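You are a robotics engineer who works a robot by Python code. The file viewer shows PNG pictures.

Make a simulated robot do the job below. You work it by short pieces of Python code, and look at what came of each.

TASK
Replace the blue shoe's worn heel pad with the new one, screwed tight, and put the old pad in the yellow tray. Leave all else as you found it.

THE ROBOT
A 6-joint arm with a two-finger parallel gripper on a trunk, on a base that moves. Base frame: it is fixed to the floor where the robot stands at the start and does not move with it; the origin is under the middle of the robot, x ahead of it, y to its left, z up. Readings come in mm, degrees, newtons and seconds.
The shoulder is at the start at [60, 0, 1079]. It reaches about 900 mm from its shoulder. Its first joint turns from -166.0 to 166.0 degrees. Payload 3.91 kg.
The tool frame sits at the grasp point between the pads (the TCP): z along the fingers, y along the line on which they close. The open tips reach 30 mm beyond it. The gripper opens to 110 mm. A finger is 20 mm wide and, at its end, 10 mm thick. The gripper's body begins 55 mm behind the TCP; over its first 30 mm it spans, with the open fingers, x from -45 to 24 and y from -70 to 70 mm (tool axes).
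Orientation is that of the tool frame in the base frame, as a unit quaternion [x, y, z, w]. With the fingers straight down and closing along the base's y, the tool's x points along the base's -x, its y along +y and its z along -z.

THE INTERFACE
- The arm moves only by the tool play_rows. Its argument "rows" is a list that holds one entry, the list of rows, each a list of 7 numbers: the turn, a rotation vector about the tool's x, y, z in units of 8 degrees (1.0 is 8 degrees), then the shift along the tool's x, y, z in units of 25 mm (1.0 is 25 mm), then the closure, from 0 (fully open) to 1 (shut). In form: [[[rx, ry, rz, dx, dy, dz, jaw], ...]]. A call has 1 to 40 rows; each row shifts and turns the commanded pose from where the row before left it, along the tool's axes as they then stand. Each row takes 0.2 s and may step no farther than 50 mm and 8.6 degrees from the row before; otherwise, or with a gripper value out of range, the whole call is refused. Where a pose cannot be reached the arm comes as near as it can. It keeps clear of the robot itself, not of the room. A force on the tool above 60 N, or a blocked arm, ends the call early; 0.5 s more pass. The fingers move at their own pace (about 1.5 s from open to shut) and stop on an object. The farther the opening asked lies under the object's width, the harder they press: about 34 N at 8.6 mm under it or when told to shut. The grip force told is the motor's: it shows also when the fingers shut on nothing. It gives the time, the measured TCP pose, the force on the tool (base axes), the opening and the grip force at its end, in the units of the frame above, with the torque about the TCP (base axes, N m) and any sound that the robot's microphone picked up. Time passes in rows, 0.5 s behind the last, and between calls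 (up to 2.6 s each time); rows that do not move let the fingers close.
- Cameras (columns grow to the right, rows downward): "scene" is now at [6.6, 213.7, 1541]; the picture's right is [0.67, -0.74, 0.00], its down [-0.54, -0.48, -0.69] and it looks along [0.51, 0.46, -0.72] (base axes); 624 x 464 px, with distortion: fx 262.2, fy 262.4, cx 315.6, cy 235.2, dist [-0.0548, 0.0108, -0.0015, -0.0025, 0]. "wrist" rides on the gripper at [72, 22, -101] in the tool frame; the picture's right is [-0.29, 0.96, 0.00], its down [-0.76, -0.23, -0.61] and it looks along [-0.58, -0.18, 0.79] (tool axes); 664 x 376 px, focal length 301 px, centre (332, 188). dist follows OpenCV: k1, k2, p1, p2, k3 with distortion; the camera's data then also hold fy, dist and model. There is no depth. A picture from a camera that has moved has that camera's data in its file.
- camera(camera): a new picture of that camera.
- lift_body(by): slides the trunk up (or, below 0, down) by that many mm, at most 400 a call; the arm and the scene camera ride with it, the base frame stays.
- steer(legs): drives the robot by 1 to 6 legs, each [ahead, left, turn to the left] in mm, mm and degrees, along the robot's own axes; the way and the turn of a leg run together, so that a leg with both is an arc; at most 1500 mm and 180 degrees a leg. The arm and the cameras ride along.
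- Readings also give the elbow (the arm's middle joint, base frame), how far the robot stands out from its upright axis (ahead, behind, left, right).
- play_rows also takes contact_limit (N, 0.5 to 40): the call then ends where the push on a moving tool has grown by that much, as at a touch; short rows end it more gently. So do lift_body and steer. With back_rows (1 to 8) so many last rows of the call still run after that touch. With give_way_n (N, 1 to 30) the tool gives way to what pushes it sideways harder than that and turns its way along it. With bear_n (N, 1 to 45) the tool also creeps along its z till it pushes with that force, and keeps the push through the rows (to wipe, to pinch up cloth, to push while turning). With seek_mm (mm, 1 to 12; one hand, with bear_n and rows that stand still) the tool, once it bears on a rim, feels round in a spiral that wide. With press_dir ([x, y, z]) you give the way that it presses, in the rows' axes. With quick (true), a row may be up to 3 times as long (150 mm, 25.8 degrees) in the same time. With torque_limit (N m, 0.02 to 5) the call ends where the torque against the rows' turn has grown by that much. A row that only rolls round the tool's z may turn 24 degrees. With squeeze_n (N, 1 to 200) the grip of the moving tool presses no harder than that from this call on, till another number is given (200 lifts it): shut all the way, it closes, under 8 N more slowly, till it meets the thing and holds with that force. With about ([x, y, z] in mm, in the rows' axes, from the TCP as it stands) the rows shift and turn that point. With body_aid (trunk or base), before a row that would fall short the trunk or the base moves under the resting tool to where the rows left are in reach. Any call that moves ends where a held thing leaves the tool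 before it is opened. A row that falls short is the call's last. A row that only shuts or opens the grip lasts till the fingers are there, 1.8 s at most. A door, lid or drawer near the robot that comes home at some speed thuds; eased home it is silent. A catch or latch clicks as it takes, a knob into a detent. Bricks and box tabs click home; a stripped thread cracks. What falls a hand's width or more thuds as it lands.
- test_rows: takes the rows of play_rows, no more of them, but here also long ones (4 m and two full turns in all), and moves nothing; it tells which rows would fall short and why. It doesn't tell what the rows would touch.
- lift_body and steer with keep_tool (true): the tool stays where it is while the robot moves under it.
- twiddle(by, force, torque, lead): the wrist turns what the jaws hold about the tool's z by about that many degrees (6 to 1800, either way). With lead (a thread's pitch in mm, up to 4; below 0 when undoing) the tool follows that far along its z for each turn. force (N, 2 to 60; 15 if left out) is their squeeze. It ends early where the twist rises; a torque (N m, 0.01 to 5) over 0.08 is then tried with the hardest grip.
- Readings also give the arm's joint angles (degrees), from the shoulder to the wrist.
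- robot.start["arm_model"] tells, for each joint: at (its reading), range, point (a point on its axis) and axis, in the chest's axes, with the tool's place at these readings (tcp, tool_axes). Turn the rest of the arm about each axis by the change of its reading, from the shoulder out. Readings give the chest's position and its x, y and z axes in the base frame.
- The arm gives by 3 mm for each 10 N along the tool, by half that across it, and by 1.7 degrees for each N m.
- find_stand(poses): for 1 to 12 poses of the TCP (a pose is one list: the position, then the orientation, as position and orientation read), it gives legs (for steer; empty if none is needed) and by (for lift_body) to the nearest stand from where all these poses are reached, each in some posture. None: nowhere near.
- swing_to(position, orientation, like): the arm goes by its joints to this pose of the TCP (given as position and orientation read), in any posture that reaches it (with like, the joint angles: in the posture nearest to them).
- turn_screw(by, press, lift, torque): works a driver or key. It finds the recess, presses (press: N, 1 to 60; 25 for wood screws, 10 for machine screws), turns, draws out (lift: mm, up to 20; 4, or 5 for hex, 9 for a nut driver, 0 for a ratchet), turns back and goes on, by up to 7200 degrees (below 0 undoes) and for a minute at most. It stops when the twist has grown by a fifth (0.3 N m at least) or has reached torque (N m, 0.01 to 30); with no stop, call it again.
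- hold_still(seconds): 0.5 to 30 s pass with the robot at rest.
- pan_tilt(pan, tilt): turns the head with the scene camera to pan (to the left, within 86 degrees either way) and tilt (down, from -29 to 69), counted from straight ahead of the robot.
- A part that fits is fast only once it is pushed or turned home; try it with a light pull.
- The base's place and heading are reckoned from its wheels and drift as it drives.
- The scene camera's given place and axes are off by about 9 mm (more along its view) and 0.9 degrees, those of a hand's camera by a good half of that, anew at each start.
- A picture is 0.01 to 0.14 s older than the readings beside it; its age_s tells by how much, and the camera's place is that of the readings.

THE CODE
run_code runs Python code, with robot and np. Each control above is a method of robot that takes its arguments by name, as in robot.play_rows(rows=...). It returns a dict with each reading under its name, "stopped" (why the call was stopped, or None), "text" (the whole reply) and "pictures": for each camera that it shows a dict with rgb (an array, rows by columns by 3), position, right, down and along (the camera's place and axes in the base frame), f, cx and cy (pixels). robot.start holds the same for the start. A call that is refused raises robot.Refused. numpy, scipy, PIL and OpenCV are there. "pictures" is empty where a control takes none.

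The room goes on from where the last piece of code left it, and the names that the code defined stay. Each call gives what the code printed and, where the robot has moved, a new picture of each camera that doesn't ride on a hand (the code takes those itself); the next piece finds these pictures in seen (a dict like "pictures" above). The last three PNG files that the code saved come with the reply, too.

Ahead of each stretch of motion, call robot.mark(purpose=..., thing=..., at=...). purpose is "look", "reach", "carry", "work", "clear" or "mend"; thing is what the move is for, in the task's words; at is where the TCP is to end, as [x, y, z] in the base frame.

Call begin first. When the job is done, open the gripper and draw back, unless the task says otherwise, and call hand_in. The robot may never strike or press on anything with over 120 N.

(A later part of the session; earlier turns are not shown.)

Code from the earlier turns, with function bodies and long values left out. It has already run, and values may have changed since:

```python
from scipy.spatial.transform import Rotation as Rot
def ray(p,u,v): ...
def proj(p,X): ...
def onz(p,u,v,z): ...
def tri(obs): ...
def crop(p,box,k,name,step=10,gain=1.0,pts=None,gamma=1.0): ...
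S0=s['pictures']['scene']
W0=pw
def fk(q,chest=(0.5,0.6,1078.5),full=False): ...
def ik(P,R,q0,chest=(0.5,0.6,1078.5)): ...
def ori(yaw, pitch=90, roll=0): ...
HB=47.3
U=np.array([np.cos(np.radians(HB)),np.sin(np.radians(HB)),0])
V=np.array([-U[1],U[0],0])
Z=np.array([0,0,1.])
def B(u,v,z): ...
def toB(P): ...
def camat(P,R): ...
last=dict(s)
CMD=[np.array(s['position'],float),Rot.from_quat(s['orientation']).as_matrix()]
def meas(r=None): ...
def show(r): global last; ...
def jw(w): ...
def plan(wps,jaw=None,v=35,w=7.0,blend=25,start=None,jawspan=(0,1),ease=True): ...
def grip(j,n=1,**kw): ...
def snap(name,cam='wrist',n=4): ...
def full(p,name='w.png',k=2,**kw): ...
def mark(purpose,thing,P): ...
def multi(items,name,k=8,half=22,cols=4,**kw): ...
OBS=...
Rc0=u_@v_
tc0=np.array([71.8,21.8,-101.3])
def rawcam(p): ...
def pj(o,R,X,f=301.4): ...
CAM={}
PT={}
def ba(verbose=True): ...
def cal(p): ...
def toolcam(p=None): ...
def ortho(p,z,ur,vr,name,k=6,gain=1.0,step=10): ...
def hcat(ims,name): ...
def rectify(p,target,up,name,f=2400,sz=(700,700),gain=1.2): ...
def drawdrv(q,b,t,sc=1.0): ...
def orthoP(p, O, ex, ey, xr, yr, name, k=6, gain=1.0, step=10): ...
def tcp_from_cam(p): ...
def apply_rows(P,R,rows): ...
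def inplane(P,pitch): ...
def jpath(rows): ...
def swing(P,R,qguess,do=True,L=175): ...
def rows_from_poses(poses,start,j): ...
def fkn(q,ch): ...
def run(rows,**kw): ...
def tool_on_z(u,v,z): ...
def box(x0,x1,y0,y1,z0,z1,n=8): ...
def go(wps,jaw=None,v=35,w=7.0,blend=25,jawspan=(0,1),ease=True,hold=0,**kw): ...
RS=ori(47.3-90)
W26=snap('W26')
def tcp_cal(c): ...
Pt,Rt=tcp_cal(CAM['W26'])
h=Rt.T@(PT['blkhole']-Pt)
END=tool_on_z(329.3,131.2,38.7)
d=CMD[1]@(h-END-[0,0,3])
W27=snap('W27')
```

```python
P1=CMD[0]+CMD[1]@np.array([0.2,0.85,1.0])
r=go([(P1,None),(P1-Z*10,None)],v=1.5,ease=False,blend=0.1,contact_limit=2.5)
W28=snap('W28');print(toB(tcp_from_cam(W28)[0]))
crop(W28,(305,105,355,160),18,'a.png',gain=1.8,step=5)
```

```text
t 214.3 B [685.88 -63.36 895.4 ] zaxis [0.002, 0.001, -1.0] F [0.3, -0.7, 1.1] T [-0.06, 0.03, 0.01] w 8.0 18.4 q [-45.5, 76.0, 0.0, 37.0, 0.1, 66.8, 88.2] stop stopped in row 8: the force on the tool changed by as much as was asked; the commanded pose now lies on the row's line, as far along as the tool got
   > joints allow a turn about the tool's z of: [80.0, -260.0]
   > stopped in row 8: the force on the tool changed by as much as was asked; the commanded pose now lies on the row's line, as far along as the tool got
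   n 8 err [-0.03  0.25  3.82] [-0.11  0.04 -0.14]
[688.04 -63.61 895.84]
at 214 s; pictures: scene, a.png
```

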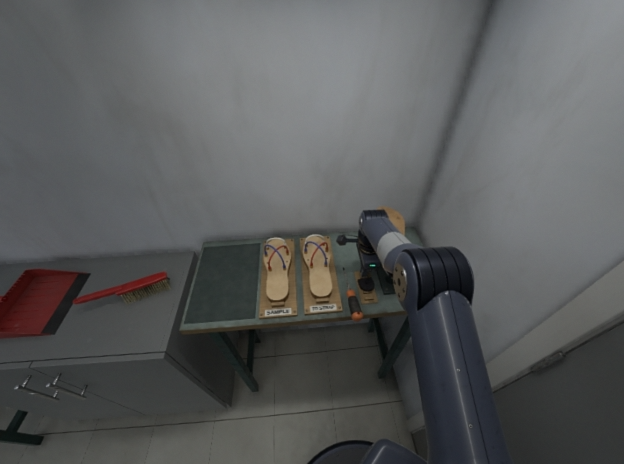

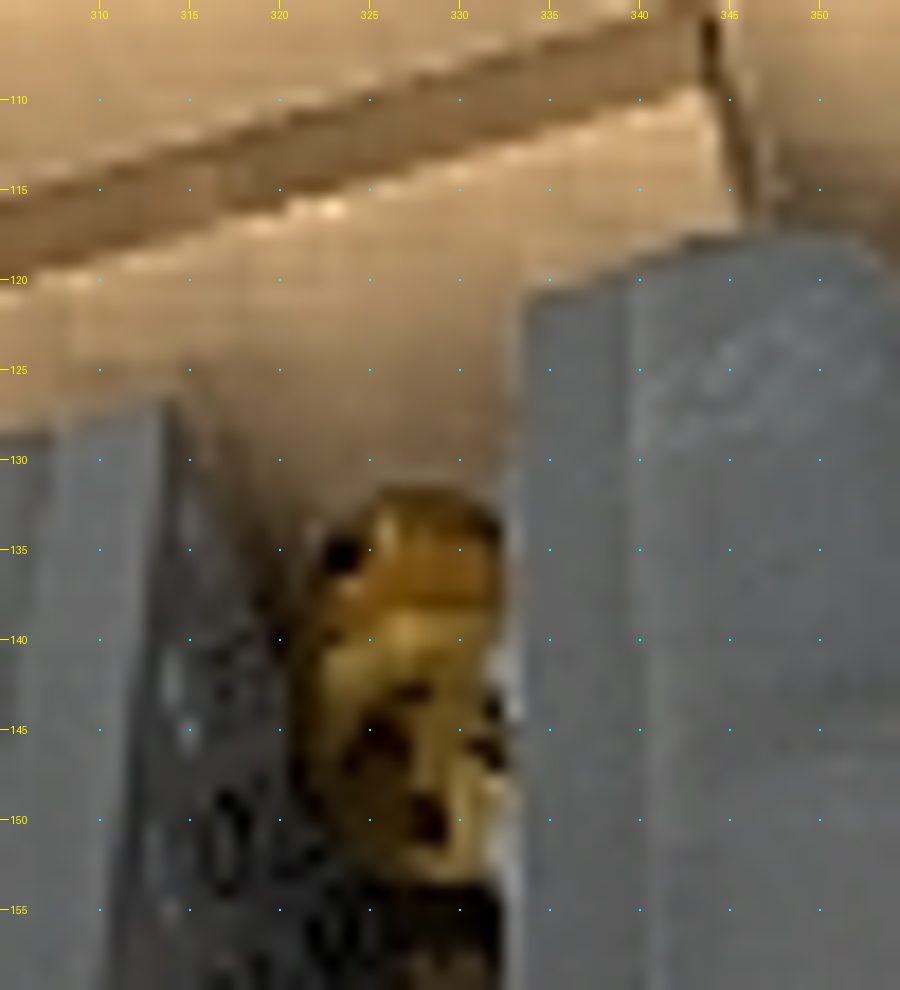

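```python
r=go([(CMD[0]+CMD[1]@np.array([0,-0.6,1.5]),None)],v=1.5,ease=False,contact_limit=2.5)
SPARK=[CMD[0].copy(),meas()[0]]
mark('clear','heel screw',CMD[0]+Z*25)
grip(jw(18))
r=go([(CMD[0]+Z*22,None)],v=10)
W29=snap('W29');print(toB(tcp_from_cam(W29)[0]))
crop(W29,(290,80,370,160),13,'a.png',gain=1.5,step=5)
```

```text
t 215.4 B [685.75 -63.07 895.4 ] zaxis [0.004, 0.001, -1.0] F [0.1, 0.1, 1.2] T [-0.02, -0.01, 0.02] w 8.0 18.3 q [-45.5, 75.9, 0.0, 37.1, 0.2, 66.7, 88.2] stop stopped in row 2: the force on the tool changed by as much as was asked; the commanded pose now lies on the row's line, as far along as the tool got
   > joints allow a turn about the tool's z of: [80.0, -260.0]
   > stopped in row 2: the force on the tool changed by as much as was asked; the commanded pose now lies on the row's line, as far along as the tool got
   n 2 err [0.47 0.29 1.5 ] [-0.11  0.04 -0.  ]
t 216.0 B [685.97 -62.86 895.3 ] zaxis [0.002, 0.001, -1.0] F [-0.5, 0.3, 0.0] T [-0.03, -0.03, -0.02] w 18.3 0.1 q [-45.6, 76.0, 0.0, 36.9, 0.2, 66.9, 88.2] stop None
   > mean force: [0.22, 0.01, 0.23]
   > joints allow a turn about the tool's z of: [80.0, -260.0]
t 217.3 B [687.01 -65.31 916.  ] zaxis [0.002, 0.001, -1.0] F [0.0, 0.6, -0.5] T [0.0, 0.0, -0.01] w 18.3 0.1 q [-45.4, 73.9, 0.0, 37.2, 0.2, 68.7, 88.0] stop None
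   > joints allow a turn about the tool's z of: [80.0, -260.0]
   n 5 err [ 1.25 -2.24 -1.4 ] [ 0.11 -0.04  0.  ]
[687.28 -65.25 917.87]
at 217 s; pictures: scene, a.png
```

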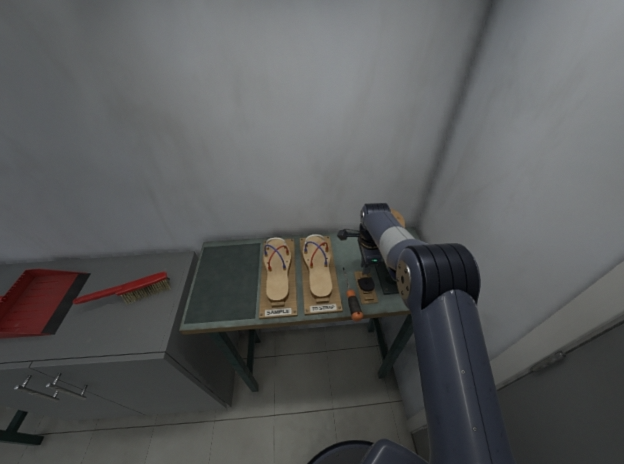

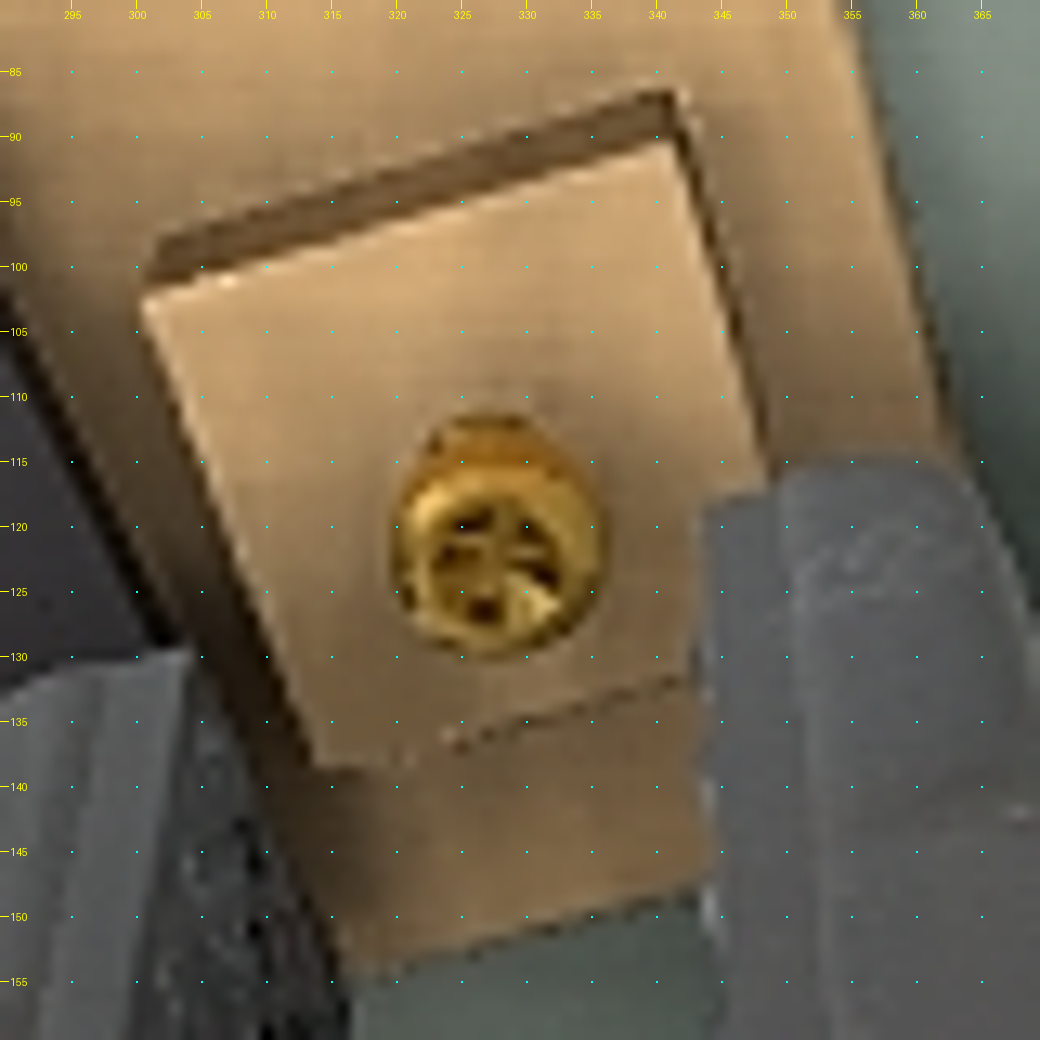

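```python
hcat([ortho(CAM[k],880,(530,750),(-350,-190),None,3,1.3) for k in ('W0','W1','W2')],'a.png')
# wall foot in the scene picture (corrected by the known offset)
for uv in [(406,420),(400,380),(392,345)]:
    print(toB(onz(S0,uv[0]-4,uv[1]-2,0)))
print('bench right corner',toB(onz(CAM['W1'],190,70,851)),toB(onz(CAM['W2'],101,42,851)))
crop(S0,(340,280,480,450),6,'b.png',gain=2.2)
crop(W0,(200,0,480,260),4,'c.png',gain=1.6)
```

```text
[ 336.71 -311.13    0.  ]
[ 522.51 -334.01    0.  ]
[ 715.72 -341.99    0.  ]
bench right corner [ 547.6  -319.94  851.  ] [ 547.05 -320.2   851.  ]
at 217 s; pictures: a.png, b.png, c.png
```

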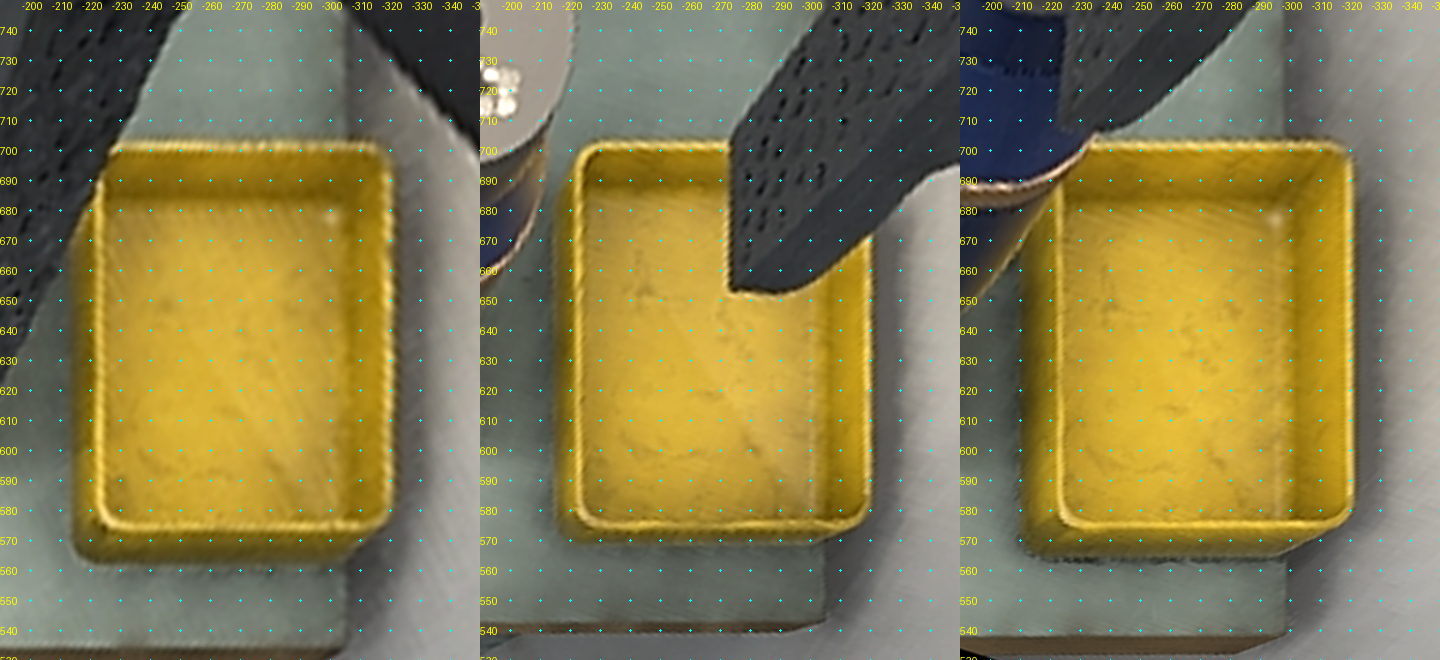

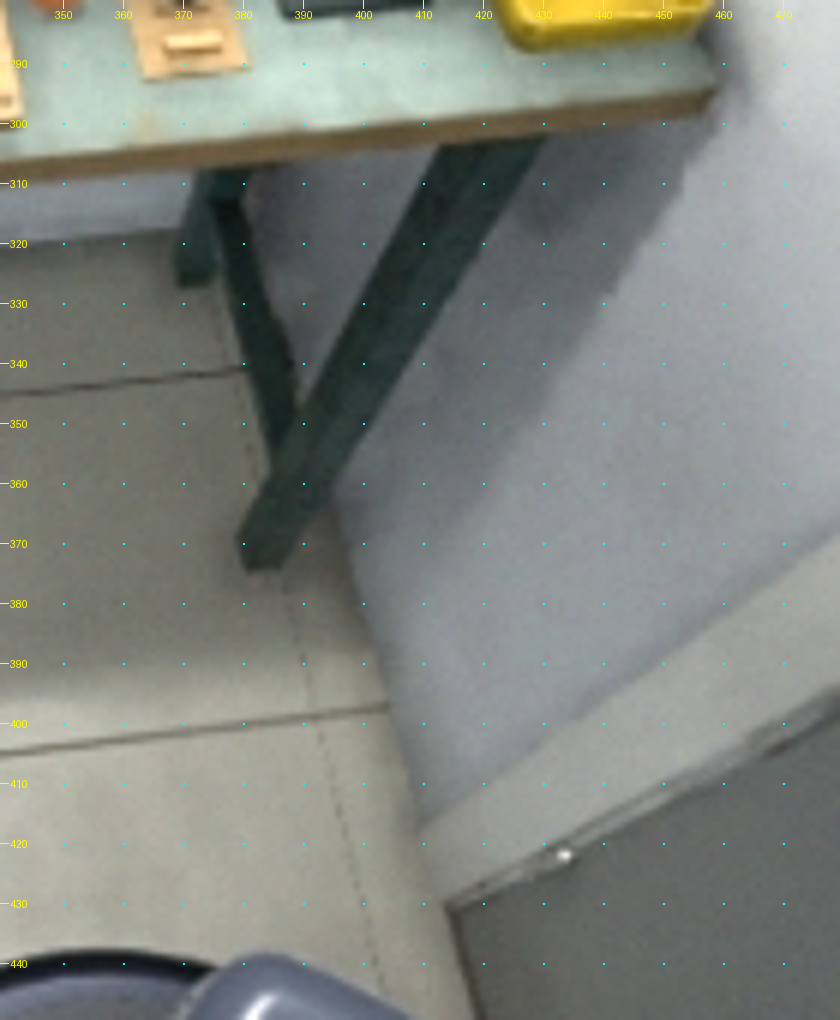

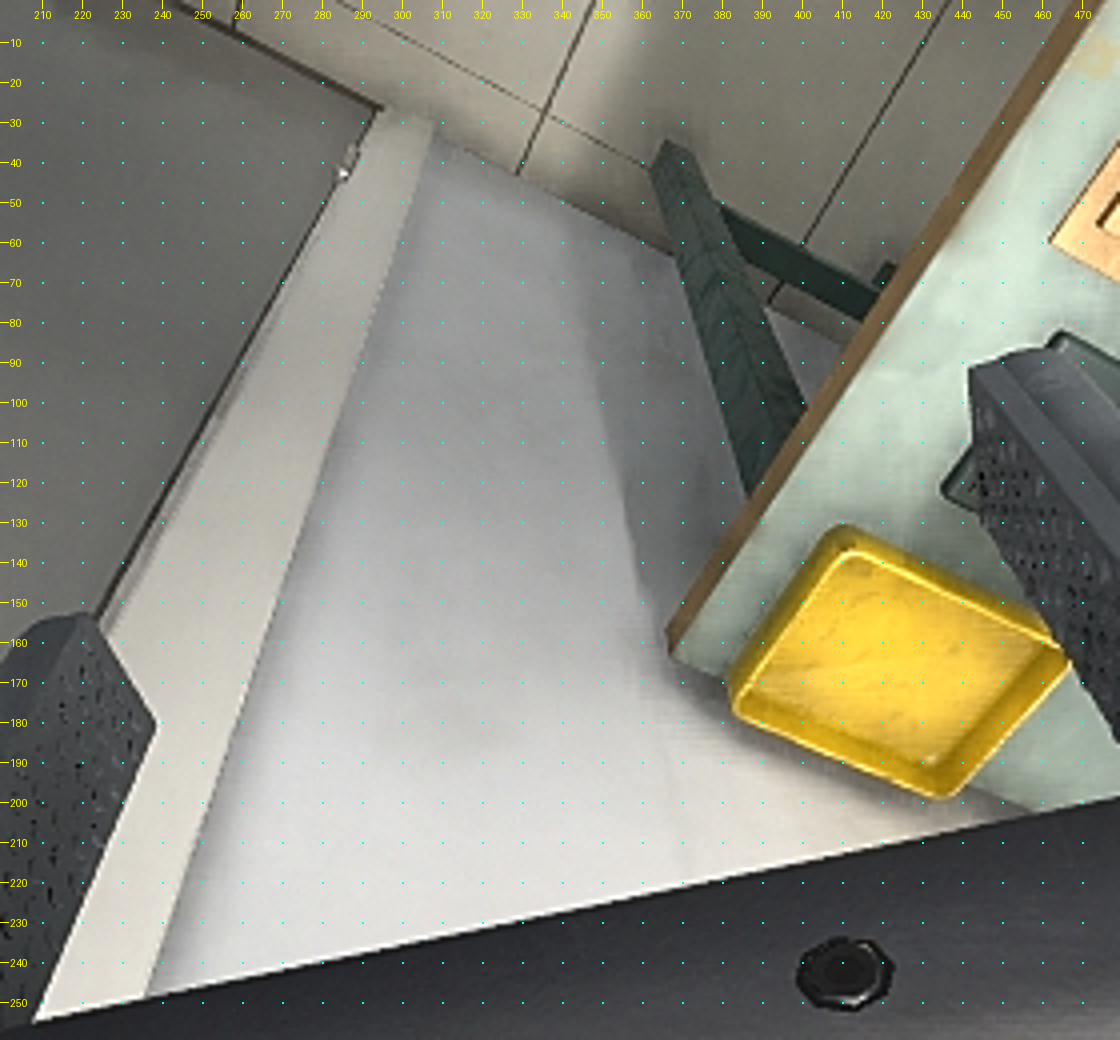

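```python
print([toB(onz(CAM['W0'],*uv,0)) for uv in [(328.5,43),(367,63),(391,75)]])
tc=toolcam()
# rail corners seen by the wrist camera
for uv in [(106.5,276),(551,185),(55,347),(619,257)]:
    o,d=ray(tc,*uv);print([ (o+d*(x-o[0])/d[0]).round(1).tolist() for x in (15,20,24)])
def solid(x0,x1,y0,y1,z0,z1,st=5):
    g=np.meshgrid(*[np.linspace(a,b,max(2,int((b-a)/st)+1)) for a,b in ((x0,x1),(y0,y1),(z0,z1))]);return np.c_[g[0].ravel(),g[1].ravel(),g[2].ravel()]
def hand(w):
    th=np.linspace(0,2*np.pi,24)
    cyl=np.array([[42*np.cos(t),42*np.sin(t),z] for t in th for z in range(-240,-110,10)])
    cam=tc0+solid(-16,16,-16,16,-25,3)@Rc0.T
    return dict(fing=np.r_[solid(-10,10,w/2,w/2+10,0,30),solid(-10,10,-w/2-10,-w/2,0,30),solid(-10,10,w/2,w/2+16,-55,8),solid(-10,10,-w/2-16,-w/2,-55,8)],body=np.r_[solid(-24,24,-70,70,-115,-55),solid(-45,-20,-20,20,-90,-55)],wrist=cyl,cam=cam)
def boxd(X,lo,hi): 
    q=np.maximum(np.array(lo)-X,X-np.array(hi));return np.linalg.norm(np.maximum(q,0),axis=1)+np.minimum(q.max(1),0)
def segd(X,a,b):
    a=np.array(a,float);b=np.array(b,float);t=np.clip((X-a)@(b-a)/((b-a)@(b-a)),0,1);return np.linalg.norm(X-a-t[:,None]*(b-a),axis=1)
def prism(X,a,b,r_,z0,z1):
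    dh=segd(X[:,:2],a,b)-r_;dz=np.maximum(z0-X[:,2],X[:,2]-z1)
    return np.hypot(np.maximum(dh,0),np.maximum(dz,0))+np.minimum(np.maximum(dh,dz),0)
WALL=-335
def clear(P,R,w,lim=25):
    out={}
    for n,pts in hand(w).items():
        X=(P+pts@R.T)@np.c_[U,V,Z]
        D=dict(shoe=np.minimum.reduce([prism(X,(638,-153),(720,-153),31.5,900,990),prism(X,(641,-153),(650,-153),26,980,1015),prism(X,(780,-152),(850,-152),46,940,1015)]),wall=X[:,1]-WALL,
          bench=boxd(X,(546,-320,820),(900,500,851)),driver=segd(X,(535,-12,868),(612,-8,864))-17,sandal=np.minimum(boxd(X,(563,26,850),(870,150,863)),boxd(X,(590,45,850),(860,130,890))),plate=boxd(X,(607,-191,850),(735,-115,865)),
          bars=boxd(X,(591,-78,850),(628,-49,862)),block=boxd(X,(673,-75,850),(698,-51,872)),
          tray=np.minimum.reduce([boxd(X,(573,-320,850),(577,-222,881)),boxd(X,(699,-320,850),(703,-222,881)),boxd(X,(573,-320,850),(703,-316,881)),boxd(X,(573,-226,850),(703,-222,881))]))
        for k,d in D.items():
            if d.min()<lim: out[n+'/'+k]=round(float(d.min()),1)
    return out
ch=np.array(last['chest position'])
for yaw in (0,-20,-40,-50,-60):
    for u in (612,):
        P=B(u,-268,890);R=ori(HB+yaw);print(yaw,u,clear(P,R,55),ik(P,R,[-27,70,0,45,0,65,0],ch)[0].round())
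```

```text
[array([ 454.1 , -328.28,    0.  ]), array([ 635.31, -327.3 ,    0.  ]), array([ 754.37, -324.96,    0.  ])]
[[15.0, -65.9, -47.8], [20.0, -57.7, -52.9], [24.0, -51.2, -57.0]]
[[15.0, 58.9, -48.4], [20.0, 55.7, -53.5], [24.0, 53.0, -57.6]]
[[15.0, -66.4, -68.9], [20.0, -58.2, -72.1], [24.0, -51.6, -74.6]]
[[15.0, 59.0, -69.3], [20.0, 55.7, -72.4], [24.0, 53.1, -75.0]]
0 612 {'fing/wall': 23.5, 'fing/bench': 9.0, 'fing/tray': 1.0, 'body/shoe': 13.5, 'body/wall': -3.0} [-26.  71.   0.  48.  -0.  60. -22.]
-20 612 {'fing/wall': 22.7, 'fing/bench': 9.0, 'fing/tray': 1.0, 'body/shoe': 15.5, 'body/wall': -7.0} [-26.  71.   0.  48.  -0.  60.  -2.]
-40 612 {'fing/bench': 9.0, 'fing/tray': 1.0, 'body/shoe': 14.4, 'body/wall': -2.1} [-26.  71.   0.  48.  -0.  60.  18.]
-50 612 {'fing/bench': 9.0, 'fing/tray': -0.2, 'body/shoe': 20.1, 'body/wall': 3.6, 'cam/shoe': 21.6} [-26.  71.   0.  48.  -0.  60.  28.]
-60 612 {'fing/bench': 9.0, 'fing/tray': -1.5, 'body/wall': 11.2, 'cam/shoe': 5.9} [-26.  71.   0.  48.  -0.  60.  38.]
at 217 s; pictures: none, as the robot has not moved
```

```python
WALL=-327
def hand(w):
    th=np.linspace(0,2*np.pi,24)
    cyl=np.array([[42*np.cos(t),42*np.sin(t),z] for t in th for z in range(-240,-110,10)])
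    cam=tc0+solid(-15,15,-15,15,-25,3)@Rc0.T
    return dict(fing=np.r_[solid(-10,10,w/2,w/2+10,0,30),solid(-10,10,-w/2-10,-w/2,0,30),solid(-10,10,w/2,w/2+15,-55,8),solid(-10,10,-w/2-15,-w/2,-55,8)],body=np.r_[solid(-24,24,-56,56,-115,-55),solid(-45,-20,-20,20,-90,-55)],wrist=cyl,cam=cam)
RT=Rot.from_rotvec(-U*np.radians(6)).as_matrix()@ori(HB)
print(toB(RT[:,2]),clear(B(618,-267,889),RT,54))
SC=PT['screw'].copy()
mark('reach','old heel pad',B(647,-152.7,1047.5))
r=go([(B(685,-58,1010),RS),(B(672,-75,1078),ori(-15)),(B(647,-152.7,1085),ori(HB)),(B(647,-152.7,1066),ori(HB))],jaw=jw(62),jawspan=(.3,1),v=30,w=12,quick=True,blend=20)
W30=snap('W30');print(toB(tcp_from_cam(W30)[0]))
crop(W30,(240,50,430,200),7,'a.png',gain=1.3)
```

```text
[ 0.   -0.1  -0.99] {'fing/wall': 17.4, 'fing/bench': 4.3, 'fing/tray': 0.1, 'body/shoe': 15.5, 'body/wall': 10.1}
t 220.6 B [ 647.07 -152.24 1067.1 ] zaxis [-0.004, 0.002, -1.0] F [0.2, 1.0, 0.4] T [0.01, 0.01, 0.0] w 61.6 0.0 q [-37.1, 57.2, 0.0, 43.5, 0.1, 79.4, -10.0] stop None
   > joints allow a turn about the tool's z of: [180.0, -160.0]
   n 14 err [0.07 0.46 1.1 ] [-0.09  0.21  0.38]
[ 645.9  -152.34 1067.72]
at 221 s; pictures: scene, a.png
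```

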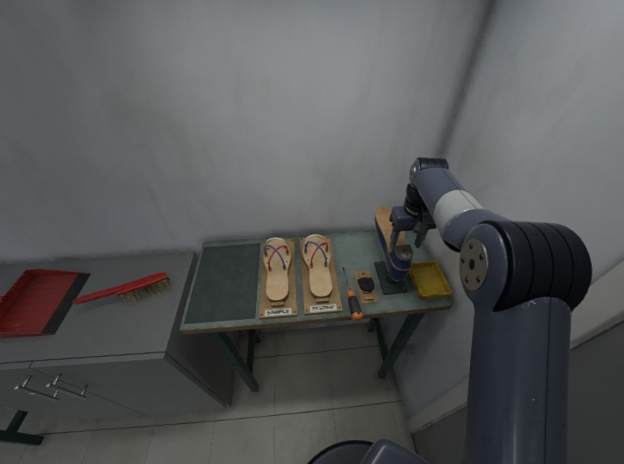

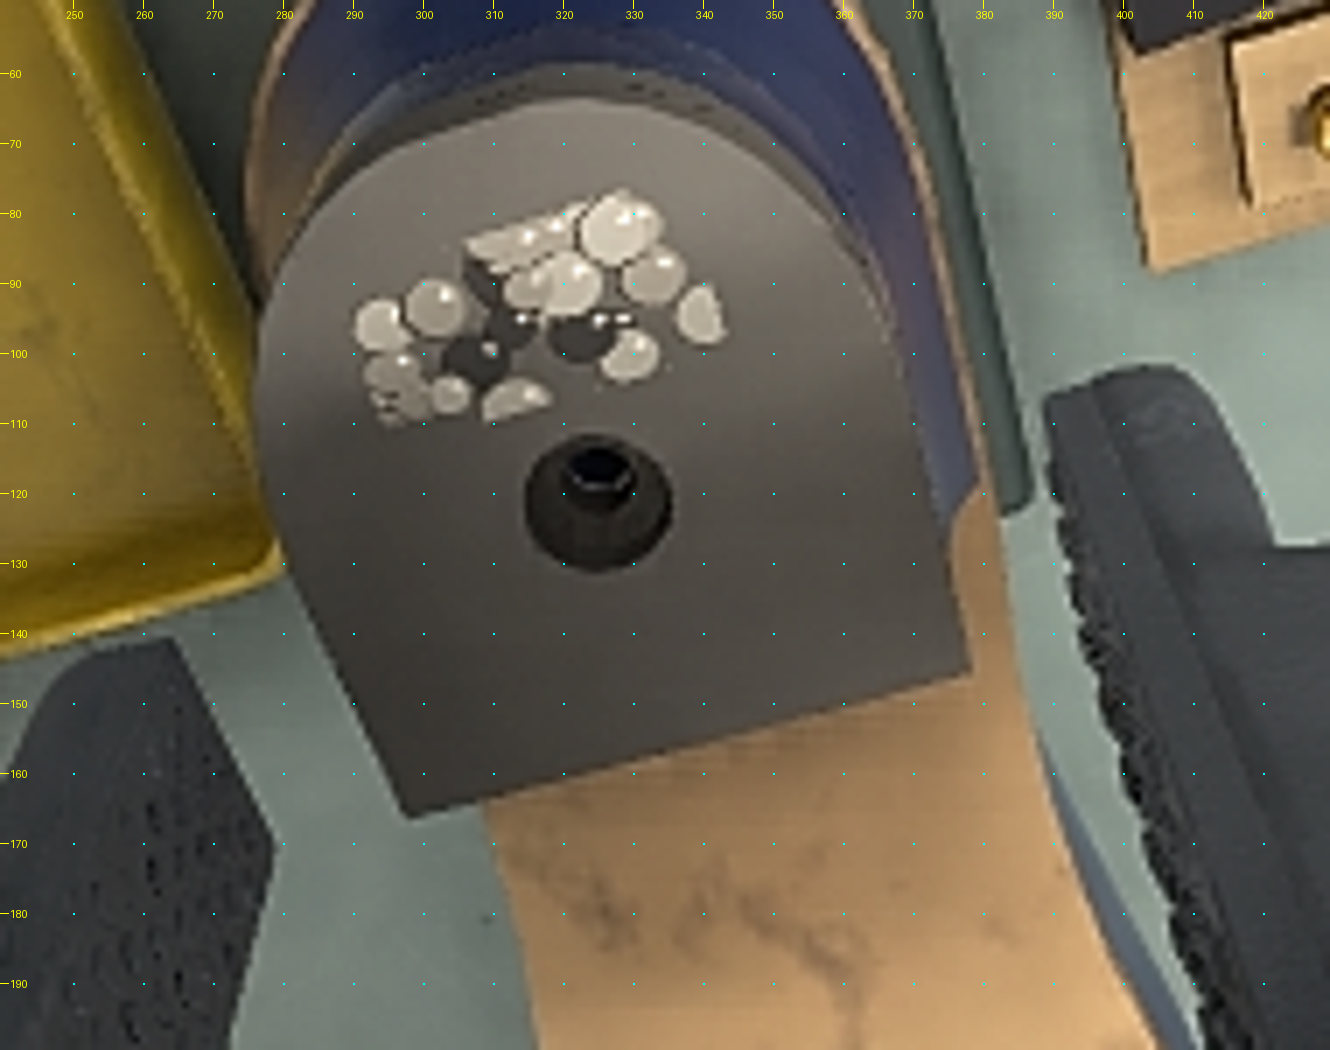

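```python
OBS['screw']['W30']=(324.9,121.3);OBS['old_l']['W30']=(378.3,145.4);OBS['old_r']['W30']=(297.7,166.6)
ba(False)
Pt,Rt=tcp_cal(CAM['W30']);print(toB(Pt),[toB(PT[k]) for k in ('screw','old_l','old_r')],Rt.T@(PT['screw']-Pt))
ortho(CAM['W30'],PT['screw'][2],(605,675),(-185,-120),'b.png',12,1.4,5)
tgt=B(647,toB(PT['screw'])[1],PT['screw'][2]+23.8)
r=go([(CMD[0]+tgt-Pt,None)],v=9,jaw=jw(58))
r=grip(1.0,2,squeeze_n=20)
W31=snap('W31');print(toB(tcp_from_cam(W31)[0]))
if 45<r['gripper_width']<50:
    mark('carry','old heel pad',B(618,-268,889))
    r=go([(CMD[0]+Z*22,None)],v=5,contact_limit=15)
W32=snap('W32')
crop(W32,(240,30,430,200),6,'a.png',gain=1.3)
```

```text
mount [ 1.99  2.7  -0.99 -0.41 -0.21 -0.25  9.4  29.18] sd [0.45 0.65 0.77 0.14 0.14 0.11 0.18 0.9 ] rms 0.530963487371814
fing [[0.0, -0.3], [-0.2, -0.0], [-0.9, 0.3], [0.6, 0.1], [0.4, 0.7], [-1.3, 0.3], [-0.9, 0.2], [0.6, -0.5], [-1.5, 0.5], [0.6, -0.7]]
[ 646.15 -151.78 1067.04] [array([ 641.72, -152.96, 1023.67]), array([ 663.92, -128.94, 1023.8 ]), array([ 664.09, -176.64, 1024.12])] [ 4.21 -1.33 43.39]
t 221.7 B [ 647.3  -153.66 1045.3 ] zaxis [-0.005, 0.002, -1.0] F [1.0, 0.0, -0.6] T [-0.02, -0.01, 0.0] w 58.3 0.0 q [-36.9, 58.7, 0.0, 44.3, 0.1, 77.2, -10.1] stop None
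   > joints allow a turn about the tool's z of: [180.0, -160.0]
   n 4 err [-0.55  0.22 -1.13] [-0.14  0.32  0.38]
t 222.9 B [ 647.09 -153.44 1045.7 ] zaxis [-0.003, -0.001, -1.0] F [-0.4, -0.4, -0.5] T [-0.01, 0.01, 0.04] w 49.0 19.4 q [-37.0, 58.5, 0.0, 44.6, 0.2, 76.9, -10.1] stop None
   > mean force: [-0.12, -0.05, 0.09]
   > joints allow a turn about the tool's z of: [180.0, -160.0]
[ 646.94 -153.78 1046.24]
t 224.6 B [ 647.67 -153.18 1068.1 ] zaxis [-0.003, -0.001, -1.0] F [0.7, -0.4, -0.3] T [0.0, 0.0, 0.03] w 49.0 19.3 q [-37.0, 57.4, 0.0, 43.1, 0.1, 79.5, -10.1] stop None
   > joints allow a turn about the tool's z of: [180.0, -160.0]
   n 7 err [-0.18  0.7  -0.33] [0.06 0.15 0.38]
at 225 s; pictures: scene, b.png, a.png
```

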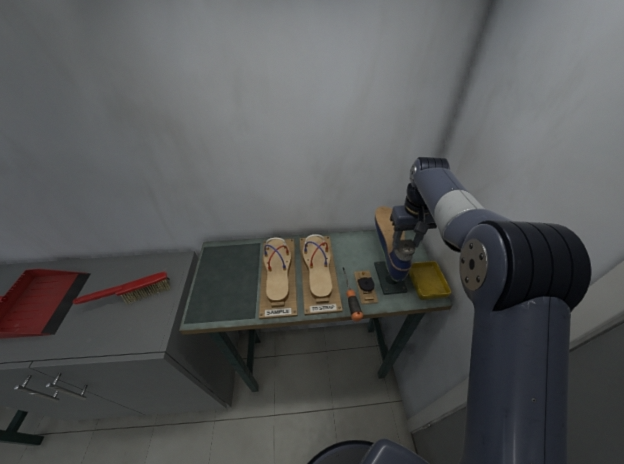

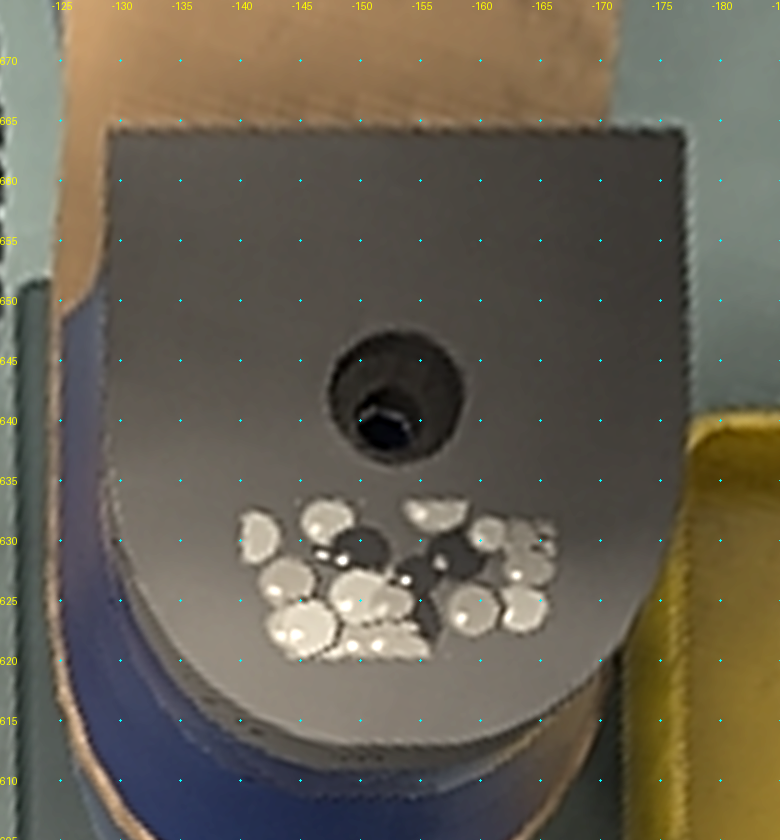

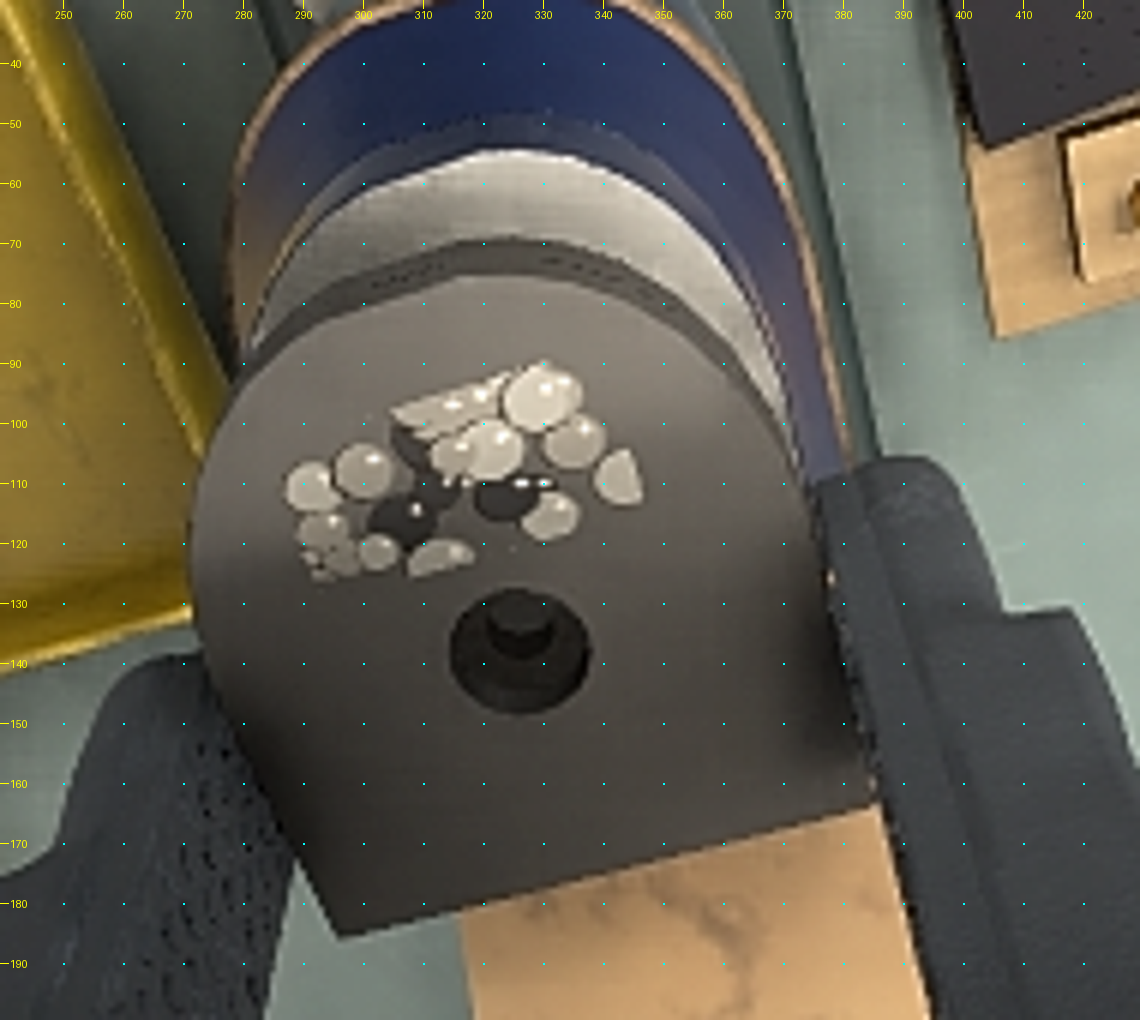

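```python
r=go([(B(625,-238,1064),Rot.from_rotvec(-U*np.radians(4)).as_matrix()@ori(HB))],v=26)
W33=snap('W33')
ortho(cal(W33),1015,(600,680),(-190,-115),'b.png',11,1.0,5)
wp=[(B(614,-262,1020),RT),(B(617,-266,930),RT)]
rows,_,_,_=plan(wp,v=24);P,R=CMD
for r_ in rows:
    P,R=apply_rows(P,R,[r_]);print(clear(P,R,49,15))
r=go(wp,v=24)
W34=snap('W34');full(W34,'a.png')
S34=snap('S34','scene');crop(S34,(360,180,520,330),6,'c.png',gain=1.5)
```

```text
t 226.3 B [ 623.48 -235.79 1061.8 ] zaxis [0.001, -0.072, -0.997] F [0.1, 0.0, -0.9] T [0.0, 0.02, -0.02] w 49.0 19.8 q [-30.3, 56.3, 0.0, 46.2, -4.0, 76.2, -15.9] stop None
   > joints allow a turn about the tool's z of: [180.0, -150.0]
   n 6 err [-1.52  2.21 -2.2 ] [ 0.16 -0.05  0.23]
{}
{}
{}
{'body/wall': 14.3}
{'body/wall': 13.2}
{'body/wall': 12.2}
{'body/wall': 11.4}
{'body/wall': 11.1}
t 228.3 B [ 616.73 -266.37  930.6 ] zaxis [0.002, -0.105, -0.994] F [-0.1, -0.3, -0.2] T [-0.03, 0.02, 0.01] w 49.0 19.4 q [-28.1, 66.5, 0.0, 50.6, -6.5, 60.8, -16.0] stop None
   > joints allow a turn about the tool's z of: [180.0, -150.0]
   n 8 err [-0.27 -0.37  0.6 ] [ 0.05 -0.09  0.18]
at 228 s; pictures: scene, b.png, a.png, c.png
```

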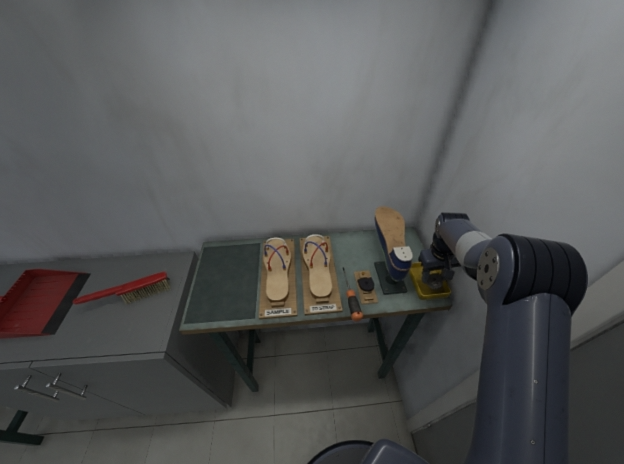

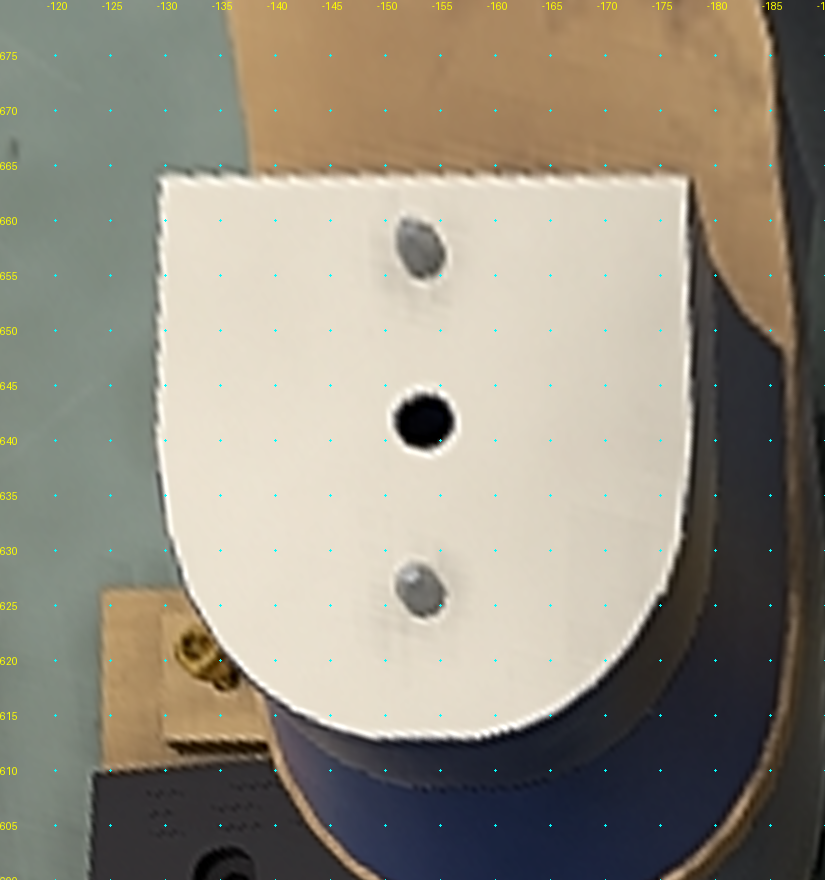

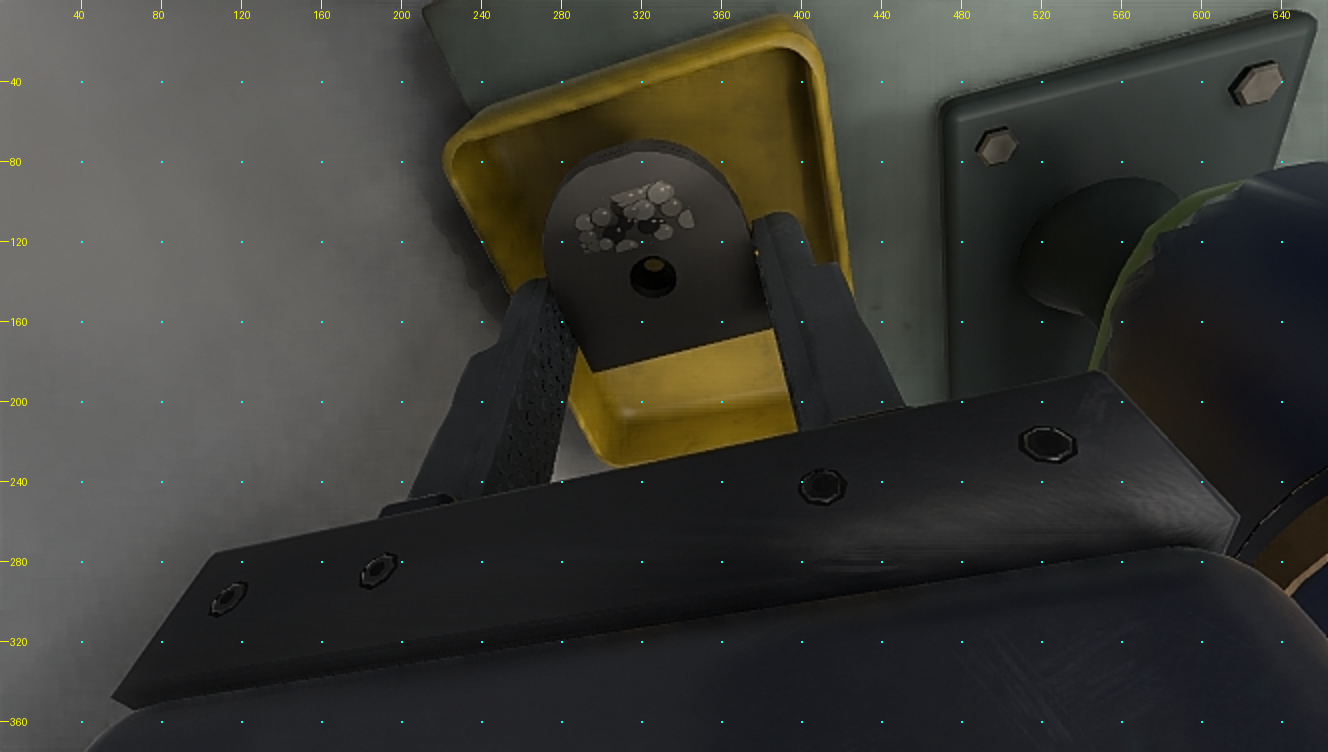

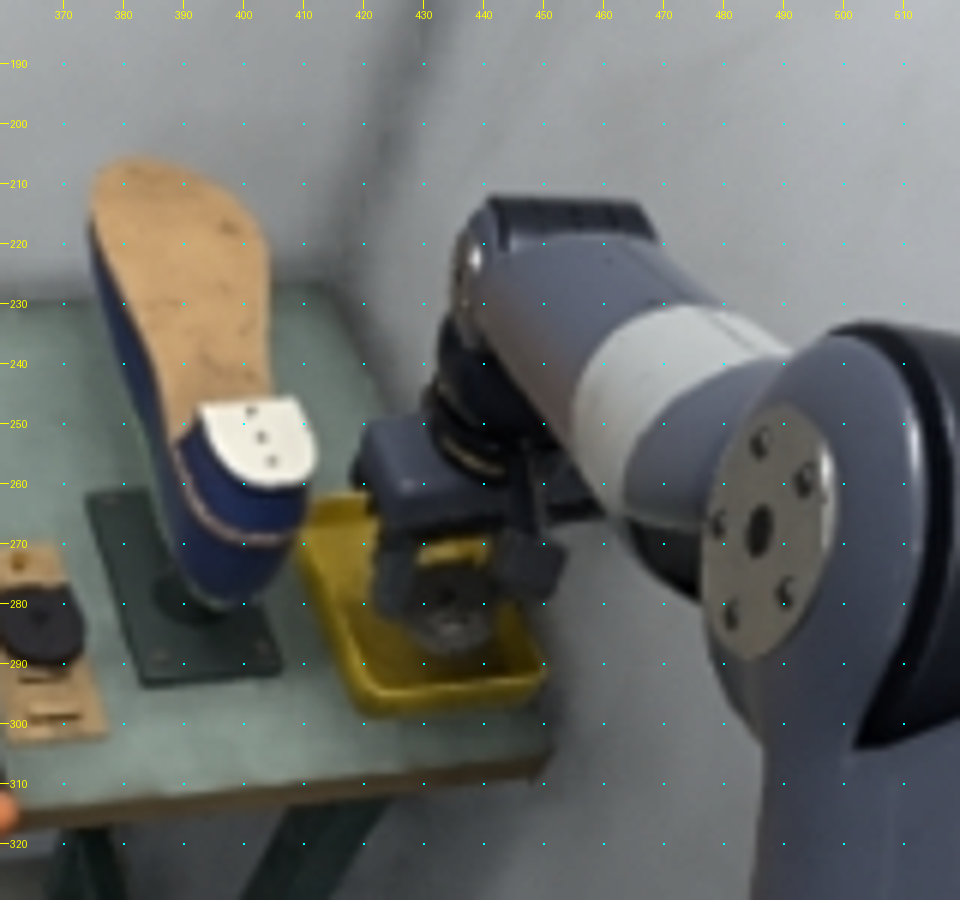

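```python
c=cal(W34);print([toB(onz(c,*uv,880)) for uv in [(413,70),(240,120),(320,45)]])
r=go([(B(622,-267.5,915),RT),(B(622,-267.5,895),RT)],v=12,contact_limit=3)
if not r['stopped']: r=go([(B(622,-267.5,882),RT)],v=2.5,ease=False,contact_limit=2.5)
W35=snap('W35');full(W35,'a.png',gain=1.5)
```

```text
[array([ 600.03, -223.88,  880.  ]), array([ 602.86, -320.97,  880.  ]), array([ 577.32, -263.75,  880.  ])]
t 230.1 B [ 621.45 -266.91  895.4 ] zaxis [-0.0, -0.105, -0.995] F [-0.2, 0.0, -0.4] T [-0.02, 0.03, 0.0] w 49.0 19.4 q [-28.2, 70.8, 0.0, 48.3, -6.7, 58.9, -15.6] stop None
   > joints allow a turn about the tool's z of: [180.0, -150.0]
   n 5 err [-0.55  0.59  0.4 ] [0.01 0.01 0.18]
t 231.6 B [ 620.87 -267.17  888.  ] zaxis [0.001, -0.103, -0.995] F [0.5, -1.4, 1.2] T [0.0, 0.03, -0.02] w 49.0 19.6 q [-28.1, 71.7, 0.0, 47.9, -6.7, 58.6, -15.6] stop stopped in row 5: the force on the tool changed by as much as was asked; the commanded pose now lies on the row's line, as far along as the tool got
   > joints allow a turn about the tool's z of: [180.0, -150.0]
   > stopped in row 5: the force on the tool changed by as much as was asked; the commanded pose now lies on the row's line, as far along as the tool got
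   n 6 err [-1.13  0.33  6.  ] [-0.1  -0.03  0.18]
at 232 s; pictures: scene, a.png
```

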